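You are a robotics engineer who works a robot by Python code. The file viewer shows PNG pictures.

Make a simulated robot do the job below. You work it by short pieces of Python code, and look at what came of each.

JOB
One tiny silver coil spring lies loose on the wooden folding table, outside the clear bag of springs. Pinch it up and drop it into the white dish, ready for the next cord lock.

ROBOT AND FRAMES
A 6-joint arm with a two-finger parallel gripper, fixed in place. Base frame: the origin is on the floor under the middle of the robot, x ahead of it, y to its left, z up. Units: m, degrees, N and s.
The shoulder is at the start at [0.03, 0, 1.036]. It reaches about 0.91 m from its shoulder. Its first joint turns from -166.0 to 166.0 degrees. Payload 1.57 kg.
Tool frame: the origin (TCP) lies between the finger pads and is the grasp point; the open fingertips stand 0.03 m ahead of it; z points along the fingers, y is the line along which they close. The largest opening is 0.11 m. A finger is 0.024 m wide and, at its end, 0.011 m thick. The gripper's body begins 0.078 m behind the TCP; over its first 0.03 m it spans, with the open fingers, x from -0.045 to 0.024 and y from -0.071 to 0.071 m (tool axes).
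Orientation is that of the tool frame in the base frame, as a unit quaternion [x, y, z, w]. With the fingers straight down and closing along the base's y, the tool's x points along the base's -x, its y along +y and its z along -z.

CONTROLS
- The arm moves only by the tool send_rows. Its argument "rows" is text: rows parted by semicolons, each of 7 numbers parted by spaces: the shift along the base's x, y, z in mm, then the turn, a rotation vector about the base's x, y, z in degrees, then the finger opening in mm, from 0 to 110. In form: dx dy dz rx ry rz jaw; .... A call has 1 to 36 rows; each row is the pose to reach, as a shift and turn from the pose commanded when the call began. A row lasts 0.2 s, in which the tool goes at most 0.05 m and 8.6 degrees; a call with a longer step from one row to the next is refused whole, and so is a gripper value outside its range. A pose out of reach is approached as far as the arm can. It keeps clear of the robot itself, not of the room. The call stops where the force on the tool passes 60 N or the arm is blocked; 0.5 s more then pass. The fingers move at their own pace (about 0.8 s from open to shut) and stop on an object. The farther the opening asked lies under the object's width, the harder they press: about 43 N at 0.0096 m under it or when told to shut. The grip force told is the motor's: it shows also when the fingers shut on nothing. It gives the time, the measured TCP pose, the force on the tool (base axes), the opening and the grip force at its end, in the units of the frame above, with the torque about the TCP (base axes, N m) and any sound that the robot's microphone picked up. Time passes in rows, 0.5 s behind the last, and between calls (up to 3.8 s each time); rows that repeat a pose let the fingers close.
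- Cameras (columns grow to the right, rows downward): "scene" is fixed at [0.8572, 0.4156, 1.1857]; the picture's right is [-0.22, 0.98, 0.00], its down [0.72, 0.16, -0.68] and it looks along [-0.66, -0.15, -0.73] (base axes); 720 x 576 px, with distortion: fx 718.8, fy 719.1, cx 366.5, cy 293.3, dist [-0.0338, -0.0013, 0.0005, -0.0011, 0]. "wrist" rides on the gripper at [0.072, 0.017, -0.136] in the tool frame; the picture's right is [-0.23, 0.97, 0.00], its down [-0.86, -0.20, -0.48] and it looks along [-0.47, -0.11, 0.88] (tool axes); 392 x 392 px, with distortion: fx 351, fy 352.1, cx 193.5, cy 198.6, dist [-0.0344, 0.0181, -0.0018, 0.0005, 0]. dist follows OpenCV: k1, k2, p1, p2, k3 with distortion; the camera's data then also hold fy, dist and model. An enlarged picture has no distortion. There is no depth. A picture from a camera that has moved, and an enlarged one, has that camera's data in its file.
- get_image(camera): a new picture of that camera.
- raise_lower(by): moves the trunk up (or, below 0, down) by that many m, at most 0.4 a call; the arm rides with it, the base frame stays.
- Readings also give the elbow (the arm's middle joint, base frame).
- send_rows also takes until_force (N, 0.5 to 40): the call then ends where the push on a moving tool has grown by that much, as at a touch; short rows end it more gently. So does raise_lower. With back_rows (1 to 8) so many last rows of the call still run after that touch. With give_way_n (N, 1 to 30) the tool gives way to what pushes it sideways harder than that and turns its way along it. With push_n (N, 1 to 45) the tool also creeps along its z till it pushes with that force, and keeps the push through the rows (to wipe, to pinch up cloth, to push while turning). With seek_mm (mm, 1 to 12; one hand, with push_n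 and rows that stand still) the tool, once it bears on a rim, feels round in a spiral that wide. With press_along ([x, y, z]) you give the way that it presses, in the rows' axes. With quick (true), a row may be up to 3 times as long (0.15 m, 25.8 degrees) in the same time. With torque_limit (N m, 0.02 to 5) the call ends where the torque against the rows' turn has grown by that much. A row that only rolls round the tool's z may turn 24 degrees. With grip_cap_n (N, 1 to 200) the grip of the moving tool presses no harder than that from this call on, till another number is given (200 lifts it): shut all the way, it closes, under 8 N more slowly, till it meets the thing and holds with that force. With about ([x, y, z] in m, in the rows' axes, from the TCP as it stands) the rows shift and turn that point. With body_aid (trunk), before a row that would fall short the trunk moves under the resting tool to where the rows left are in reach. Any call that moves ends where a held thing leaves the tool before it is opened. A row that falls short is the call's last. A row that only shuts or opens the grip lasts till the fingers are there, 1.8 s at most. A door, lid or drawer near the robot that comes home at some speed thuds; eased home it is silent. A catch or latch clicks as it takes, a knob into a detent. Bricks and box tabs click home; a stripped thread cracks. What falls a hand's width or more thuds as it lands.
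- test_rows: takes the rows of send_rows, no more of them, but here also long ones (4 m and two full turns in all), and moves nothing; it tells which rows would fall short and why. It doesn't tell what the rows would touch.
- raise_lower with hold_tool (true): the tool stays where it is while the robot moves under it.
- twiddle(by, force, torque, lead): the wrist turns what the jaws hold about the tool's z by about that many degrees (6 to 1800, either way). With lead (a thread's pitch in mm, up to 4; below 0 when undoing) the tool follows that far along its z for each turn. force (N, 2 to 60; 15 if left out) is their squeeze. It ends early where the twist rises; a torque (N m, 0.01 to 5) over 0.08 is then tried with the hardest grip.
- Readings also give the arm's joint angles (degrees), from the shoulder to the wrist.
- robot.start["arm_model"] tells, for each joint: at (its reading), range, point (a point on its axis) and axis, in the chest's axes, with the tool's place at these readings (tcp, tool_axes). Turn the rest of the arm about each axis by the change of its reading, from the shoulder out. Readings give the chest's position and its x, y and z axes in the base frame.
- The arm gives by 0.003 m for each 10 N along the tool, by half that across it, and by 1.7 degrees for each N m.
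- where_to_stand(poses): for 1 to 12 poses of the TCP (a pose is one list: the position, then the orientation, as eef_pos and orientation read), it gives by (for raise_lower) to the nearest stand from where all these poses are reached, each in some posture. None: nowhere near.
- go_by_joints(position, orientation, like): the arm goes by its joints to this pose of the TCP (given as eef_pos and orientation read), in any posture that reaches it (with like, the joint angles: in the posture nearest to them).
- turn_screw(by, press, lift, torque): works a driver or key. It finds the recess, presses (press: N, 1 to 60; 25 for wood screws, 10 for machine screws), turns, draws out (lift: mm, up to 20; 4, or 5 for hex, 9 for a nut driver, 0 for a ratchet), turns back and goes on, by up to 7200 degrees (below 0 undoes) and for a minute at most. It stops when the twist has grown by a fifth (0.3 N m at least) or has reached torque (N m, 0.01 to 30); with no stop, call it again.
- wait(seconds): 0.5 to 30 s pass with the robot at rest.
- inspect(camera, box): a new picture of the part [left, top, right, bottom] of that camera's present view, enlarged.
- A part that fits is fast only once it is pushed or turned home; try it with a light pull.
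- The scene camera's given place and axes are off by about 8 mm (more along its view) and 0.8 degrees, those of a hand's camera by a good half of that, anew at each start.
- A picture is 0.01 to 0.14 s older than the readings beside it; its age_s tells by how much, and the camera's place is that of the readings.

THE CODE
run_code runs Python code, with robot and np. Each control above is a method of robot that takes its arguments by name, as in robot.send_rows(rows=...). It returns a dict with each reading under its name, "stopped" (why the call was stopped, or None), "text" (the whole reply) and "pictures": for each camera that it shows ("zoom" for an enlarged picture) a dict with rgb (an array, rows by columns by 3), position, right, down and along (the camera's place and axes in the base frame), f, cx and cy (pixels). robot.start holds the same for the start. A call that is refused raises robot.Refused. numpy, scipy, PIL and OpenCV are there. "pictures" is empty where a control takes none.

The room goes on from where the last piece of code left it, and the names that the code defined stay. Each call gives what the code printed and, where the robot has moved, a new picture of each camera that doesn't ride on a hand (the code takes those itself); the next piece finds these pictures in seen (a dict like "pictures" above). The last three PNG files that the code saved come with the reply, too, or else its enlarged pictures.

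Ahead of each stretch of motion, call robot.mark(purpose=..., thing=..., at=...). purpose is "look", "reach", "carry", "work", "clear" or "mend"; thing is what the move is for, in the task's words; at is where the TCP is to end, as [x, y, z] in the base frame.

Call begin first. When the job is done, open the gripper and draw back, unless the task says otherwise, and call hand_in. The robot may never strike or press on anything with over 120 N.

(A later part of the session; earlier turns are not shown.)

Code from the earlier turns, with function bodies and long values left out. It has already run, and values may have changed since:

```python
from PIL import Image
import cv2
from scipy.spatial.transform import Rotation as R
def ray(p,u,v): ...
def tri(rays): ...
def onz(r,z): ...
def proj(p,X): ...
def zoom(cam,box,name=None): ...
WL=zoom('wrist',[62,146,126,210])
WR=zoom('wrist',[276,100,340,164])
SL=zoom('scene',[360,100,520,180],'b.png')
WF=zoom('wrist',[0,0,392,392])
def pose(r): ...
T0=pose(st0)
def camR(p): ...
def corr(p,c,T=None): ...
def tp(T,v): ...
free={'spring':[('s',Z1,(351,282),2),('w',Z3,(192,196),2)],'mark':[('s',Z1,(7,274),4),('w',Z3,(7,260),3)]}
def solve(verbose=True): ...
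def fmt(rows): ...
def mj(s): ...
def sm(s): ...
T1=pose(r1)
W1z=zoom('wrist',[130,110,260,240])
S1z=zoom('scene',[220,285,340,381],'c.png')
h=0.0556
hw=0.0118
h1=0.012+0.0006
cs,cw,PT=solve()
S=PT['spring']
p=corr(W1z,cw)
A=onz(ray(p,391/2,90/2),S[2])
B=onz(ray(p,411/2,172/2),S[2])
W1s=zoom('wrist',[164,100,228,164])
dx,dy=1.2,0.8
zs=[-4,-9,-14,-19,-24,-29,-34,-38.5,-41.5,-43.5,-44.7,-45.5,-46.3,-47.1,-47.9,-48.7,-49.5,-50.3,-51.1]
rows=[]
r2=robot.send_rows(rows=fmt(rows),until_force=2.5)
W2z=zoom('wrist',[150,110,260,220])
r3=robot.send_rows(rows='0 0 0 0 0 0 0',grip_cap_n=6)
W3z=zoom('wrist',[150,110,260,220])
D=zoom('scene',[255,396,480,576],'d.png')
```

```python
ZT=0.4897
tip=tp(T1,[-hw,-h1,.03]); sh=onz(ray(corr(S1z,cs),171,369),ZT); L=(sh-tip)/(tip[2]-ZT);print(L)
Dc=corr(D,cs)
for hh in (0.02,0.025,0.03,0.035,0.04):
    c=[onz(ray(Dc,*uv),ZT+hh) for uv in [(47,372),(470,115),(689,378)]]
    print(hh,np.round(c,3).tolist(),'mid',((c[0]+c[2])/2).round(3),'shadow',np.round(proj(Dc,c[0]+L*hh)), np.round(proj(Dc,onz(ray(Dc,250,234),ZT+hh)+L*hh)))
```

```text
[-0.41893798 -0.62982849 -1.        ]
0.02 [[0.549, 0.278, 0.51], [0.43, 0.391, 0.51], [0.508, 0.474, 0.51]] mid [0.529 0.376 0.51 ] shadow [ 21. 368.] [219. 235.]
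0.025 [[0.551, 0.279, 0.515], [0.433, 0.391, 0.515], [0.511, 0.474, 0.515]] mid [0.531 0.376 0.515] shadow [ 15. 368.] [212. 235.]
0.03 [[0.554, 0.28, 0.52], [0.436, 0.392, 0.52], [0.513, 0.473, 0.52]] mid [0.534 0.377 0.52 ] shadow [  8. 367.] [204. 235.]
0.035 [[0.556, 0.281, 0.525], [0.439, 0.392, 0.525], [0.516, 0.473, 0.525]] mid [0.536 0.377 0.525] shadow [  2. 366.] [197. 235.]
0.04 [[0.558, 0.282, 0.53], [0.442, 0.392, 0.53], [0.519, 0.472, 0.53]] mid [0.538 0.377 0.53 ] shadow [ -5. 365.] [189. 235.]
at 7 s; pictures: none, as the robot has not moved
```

```python
G=np.array([0.533,0.374,0.5197+0.012])
d=(G-np.array(r3['eef_pos']))*1e3
N=20
rows=[]
for i in range(1,N+1):
    a=sm(np.clip((i-2.5)/12.5,0,1))
    z=60*sm(min(1,i/6.5))+(d[2]-60)*sm(np.clip((i-13.5)/6.5,0,1))
    rows.append([d[0]*a,d[1]*a,z,0,0,0,0])
print(np.round(np.array(rows)[:,:3],1).tolist())
t=robot.test_rows(rows=fmt(rows))['text'];print(t)
if 'every row is in reach' in t:
    robot.mark(purpose='carry',thing='spring to the white dish',at=G.tolist())
    r4=robot.send_rows(rows=fmt(rows));print(r4['text'])
    W4=robot.get_image(camera='wrist')['pictures']['wrist']
    W4z=zoom('wrist',[150,110,260,220]);Image.fromarray(cv2.resize(np.hstack([W4['rgb'],W4z['rgb']]),None,fx=2,fy=2)).save('b.png')
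    S4z=zoom('scene',[315,475,425,563],'c.png')
```

```text
[[0.0, 0.0, 3.8], [0.0, 0.0, 13.5], [0.9, 0.7, 26.5], [7.4, 5.8, 40.2], [19.3, 15.2, 51.9], [35.5, 28.0, 59.0], [54.8, 43.3, 60.0], [76.1, 60.2, 60.0], [98.3, 77.7, 60.0], [120.2, 95.0, 60.0], [140.7, 111.2, 60.0], [158.6, 125.3, 60.0], [172.8, 136.5, 60.0], [182.1, 143.9, 59.2], [185.5, 146.6, 53.5], [185.5, 146.6, 44.2], [185.5, 146.6, 33.2], [185.5, 146.6, 22.8], [185.5, 146.6, 15.1], [185.5, 146.6, 12.0]]
would fall short: row 17, 18, 19, 20 (row 17: the arm is stretched; short by 0.012 m and 0.0 degrees; no clear posture reaches the last pose from here; it does with the tool turned by [25.0, -17.0, 0.0] degrees about the base axes; with body_aid the robot looks for a place from which the rows are in reach)
at 7 s; pictures: scene
```

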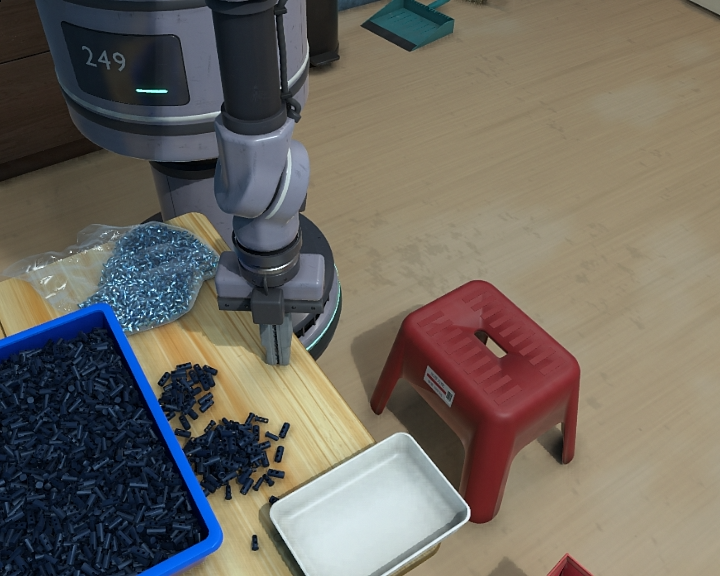

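```python
T3=pose(r3)
rv=-14*T3[1][:,1]; rv[2]=0
Rn=R.from_rotvec(np.radians(rv)).as_matrix()@T3[1]
tipG=np.array([0.532,0.373,ZT+0.013])
G=tipG-Rn@[0,0,0.03]
d=(G-T3[0])*1e3
rows=[]
for i in range(1,N+1):
    a=sm(np.clip((i-2.5)/12.5,0,1))
    z=60*sm(min(1,i/6.5))+(d[2]-60)*sm(np.clip((i-13.5)/6.5,0,1))
    rows.append([d[0]*a,d[1]*a,z,*(rv*a),0])
t=robot.test_rows(rows=fmt(rows))['text'];print(G,t)
if 'every row is in reach' in t:
    robot.mark(purpose='carry',thing='spring to the white dish',at=G.tolist())
    r4=robot.send_rows(rows=fmt(rows));print(r4['text'])
    W4=robot.get_image(camera='wrist')['pictures']['wrist']
    W4z=zoom('wrist',[150,110,260,220]);Image.fromarray(cv2.resize(np.hstack([W4['rgb'],W4z['rgb']]),None,fx=2,fy=2)).save('b.png')
    S4z=zoom('scene',[315,475,425,563],'c.png')
```

```text
[0.52491493 0.37174962 0.53182453] every row is in reach
clock: 11.4
eef_pos: [0.5234, 0.3716, 0.5335]
orientation: [-0.092, 0.988, 0.011, 0.12]
wrist_force: [-0.2, -1.0, -0.8]
torque: [0.0, 0.02, 0.02]
gripper_width: 0.0033
gripper_force: 6.8
joint angles: [-39.5, 90.5, 0.0, 51.7, -22.9, 30.6, 33.9]
elbow: [0.2938, 0.2189, 0.9968]
joints allow a turn about the tool's z of: [140.0, -200.0]
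trunk travel left (down, up): [-0.029, 0.561]
chest position: [0.0003, -0.0006, 1.0365]
chest axes: [[1.0, 0.0, -0.0001], [0.0, 1.0, 0.0], [0.0001, 0.0, 1.0]]
at 11 s; pictures: scene, b.png, c.png
```

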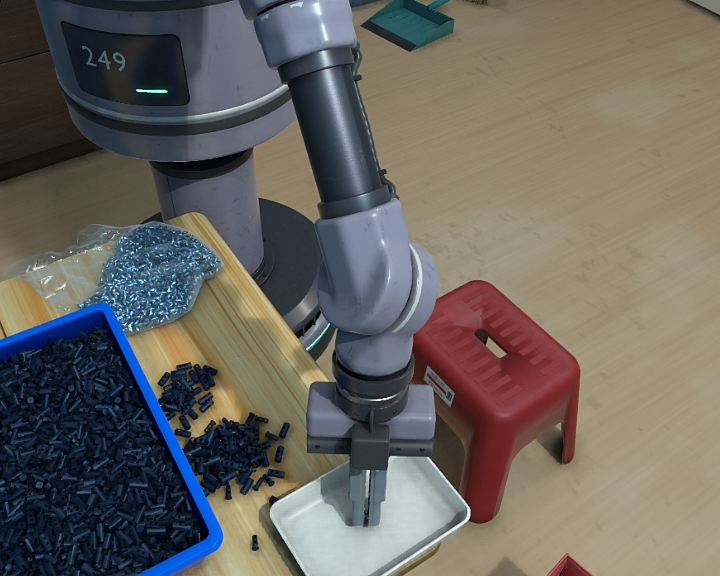

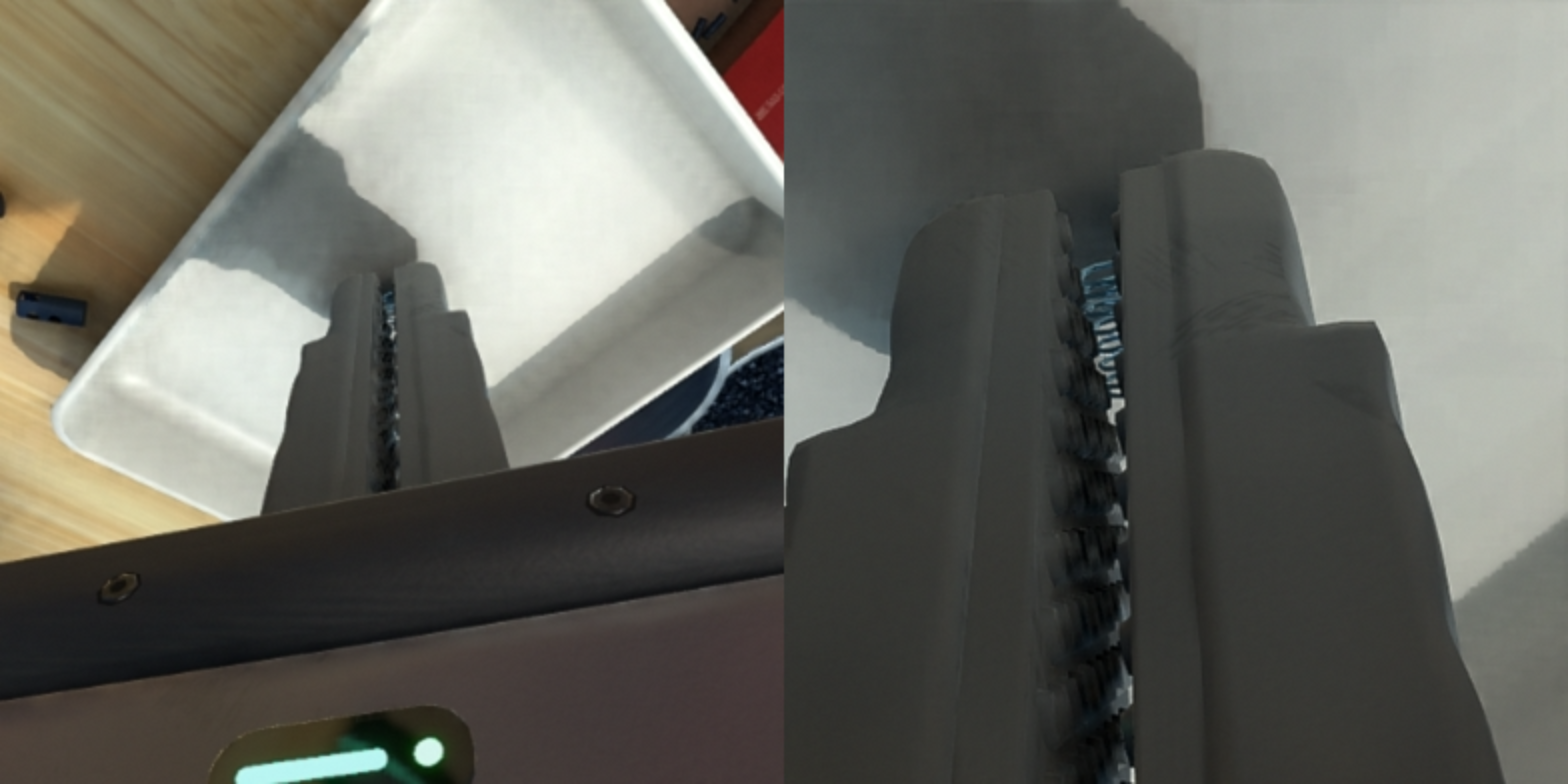

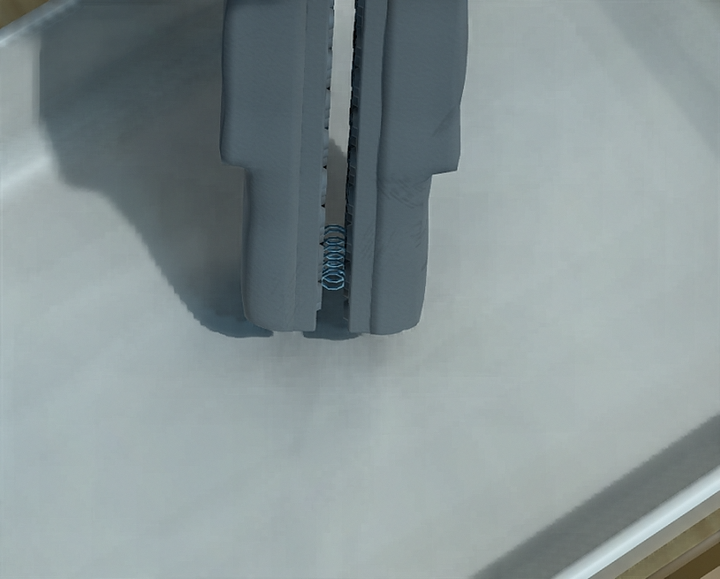

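```python
robot.mark(purpose='clear',thing='spring in the white dish',at=G.tolist())
r5=robot.send_rows(rows='0 0 0 0 0 0 24');print(r5['text'])
W5=robot.get_image(camera='wrist')['pictures']['wrist']
W5z=zoom('wrist',[140,100,270,230]);Image.fromarray(cv2.resize(np.hstack([W5['rgb'],W5z['rgb']]),None,fx=2,fy=2)).save('b.png')
S5z=zoom('scene',[315,475,425,563],'c.png')
```

```text
clock: 12.2
eef_pos: [0.5234, 0.3715, 0.5336]
orientation: [-0.092, 0.988, 0.011, 0.12]
wrist_force: [0.7, 0.4, 0.4]
mean force: [0.13, -0.09, -0.12]
torque: [-0.01, 0.02, -0.03]
gripper_width: 0.0241
gripper_force: 0.0
joint angles: [-39.5, 90.4, 0.0, 51.7, -22.9, 30.6, 34.0]
elbow: [0.2963, 0.2199, 0.9987]
joints allow a turn about the tool's z of: [140.0, -200.0]
trunk travel left (down, up): [-0.029, 0.561]
chest position: [0.0003, -0.0006, 1.0365]
chest axes: [[1.0, 0.0, 0.0], [0.0, 1.0, 0.0], [0.0, 0.0, 1.0]]
at 12 s; pictures: scene, b.png, c.png
```

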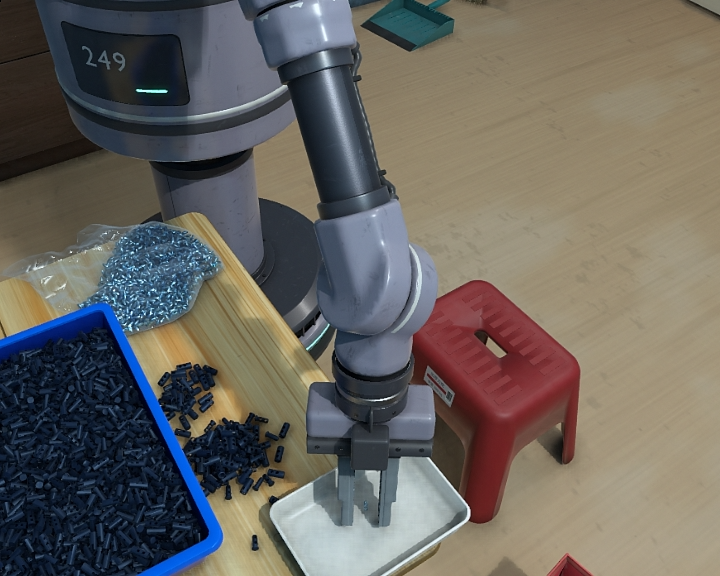

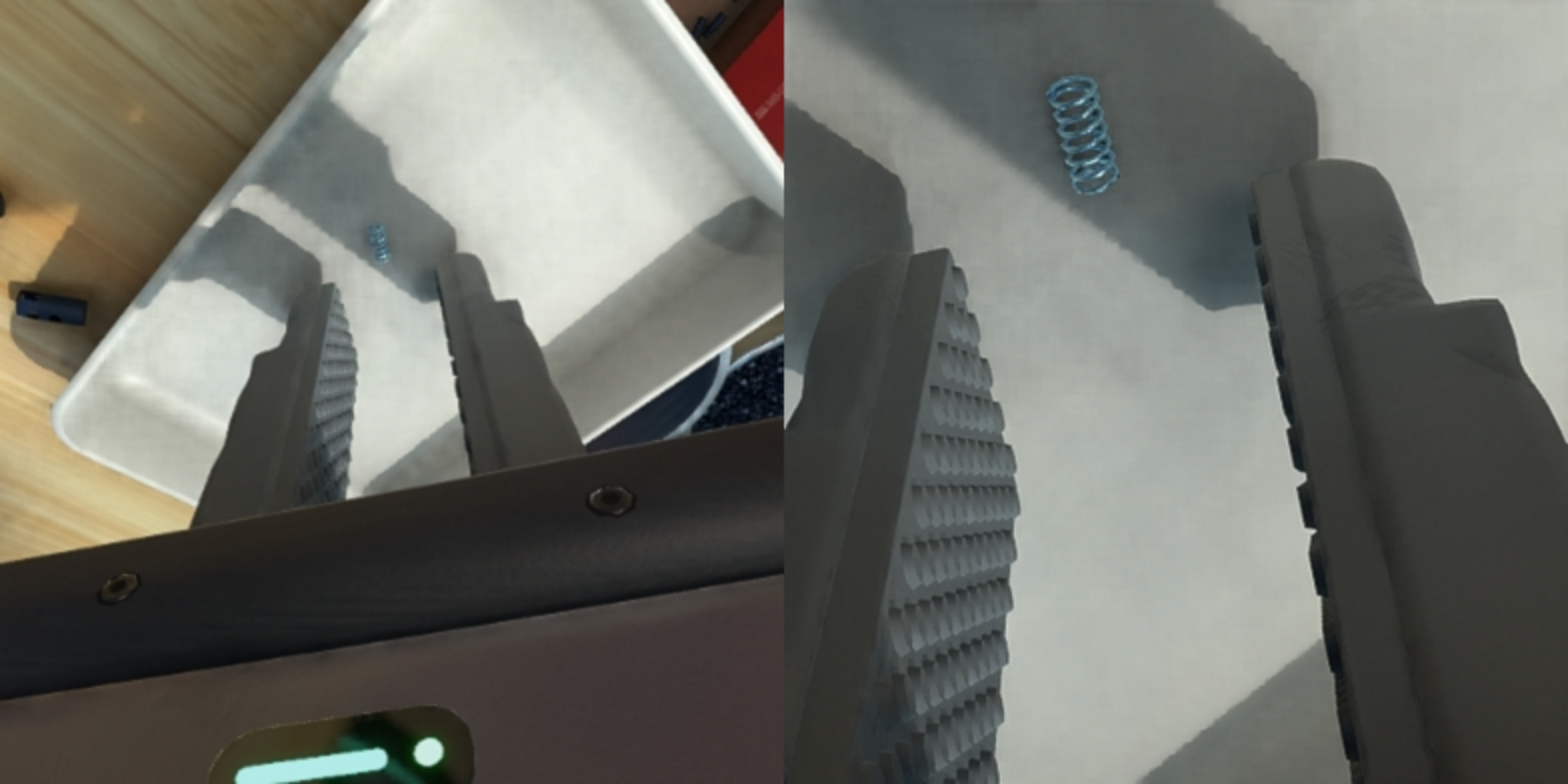

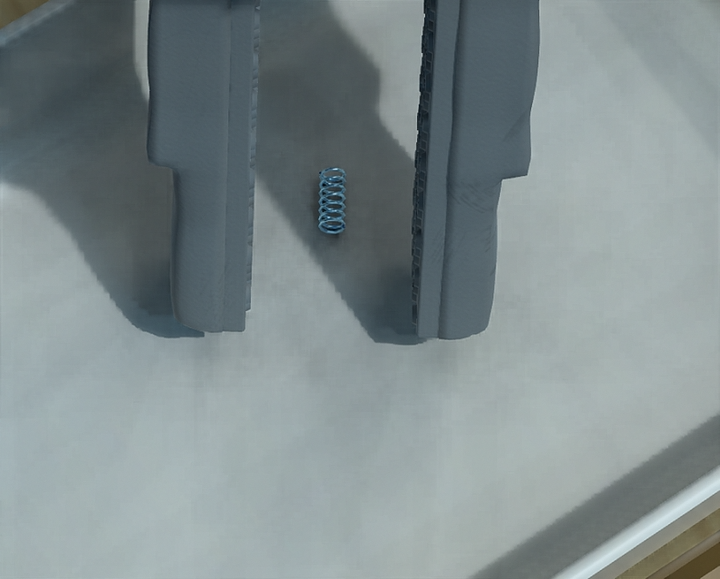

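```python
rows=[]
n=8
for i in range(1,n+1):
    b=sm(i/n); a=sm(np.clip((i-2)/(n-2),0,1))
    rows.append([-70*a,-25*a,150*b,0,0,0,24+(110-24)*a])
robot.mark(purpose='clear',thing='white dish',at=(G+[-.07,-.025,.15]).tolist())
r6=robot.send_rows(rows=fmt(rows));print(r6['text'])
S6=zoom('scene',[255,396,480,576],'c.png')
S7=zoom('scene',[120,260,500,576],'d.png')
```

```text
clock: 14.4
eef_pos: [0.4553, 0.3466, 0.6823]
orientation: [-0.091, 0.988, 0.014, 0.122]
wrist_force: [0.2, 0.5, -0.4]
torque: [-0.01, -0.05, 0.01]
gripper_width: 0.1103
gripper_force: 0.1
joint angles: [-42.4, 59.4, 0.0, 92.2, -29.3, 20.4, 49.1]
elbow: [0.2626, 0.2104, 1.1786]
joints allow a turn about the tool's z of: [120.0, -220.0]
trunk travel left (down, up): [-0.029, 0.561]
chest position: [0.0003, -0.0007, 1.0365]
chest axes: [[1.0, 0.0, 0.0], [0.0, 1.0, 0.0001], [0.0, -0.0001, 1.0]]
at 14 s; pictures: scene, c.png, d.png
```

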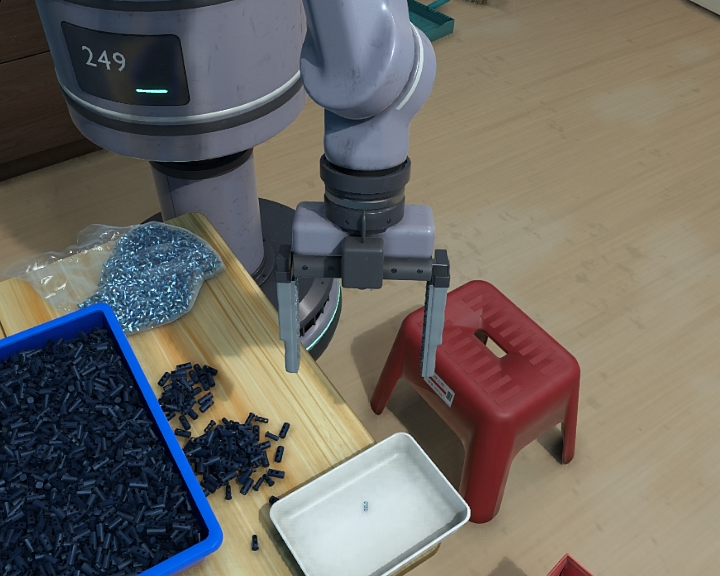

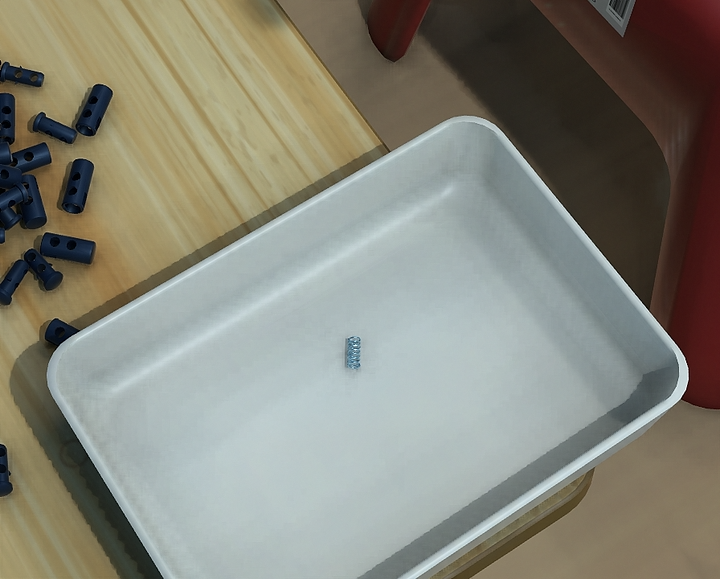

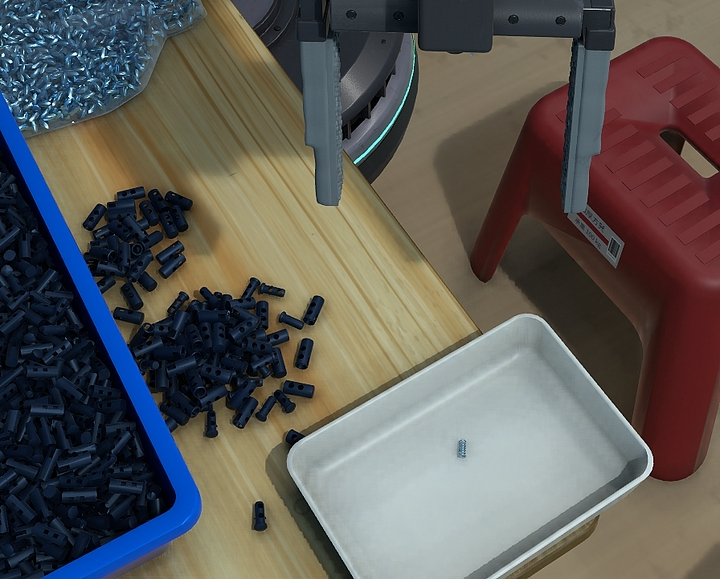

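Request:
hand_in()

```text
Handed in.
```

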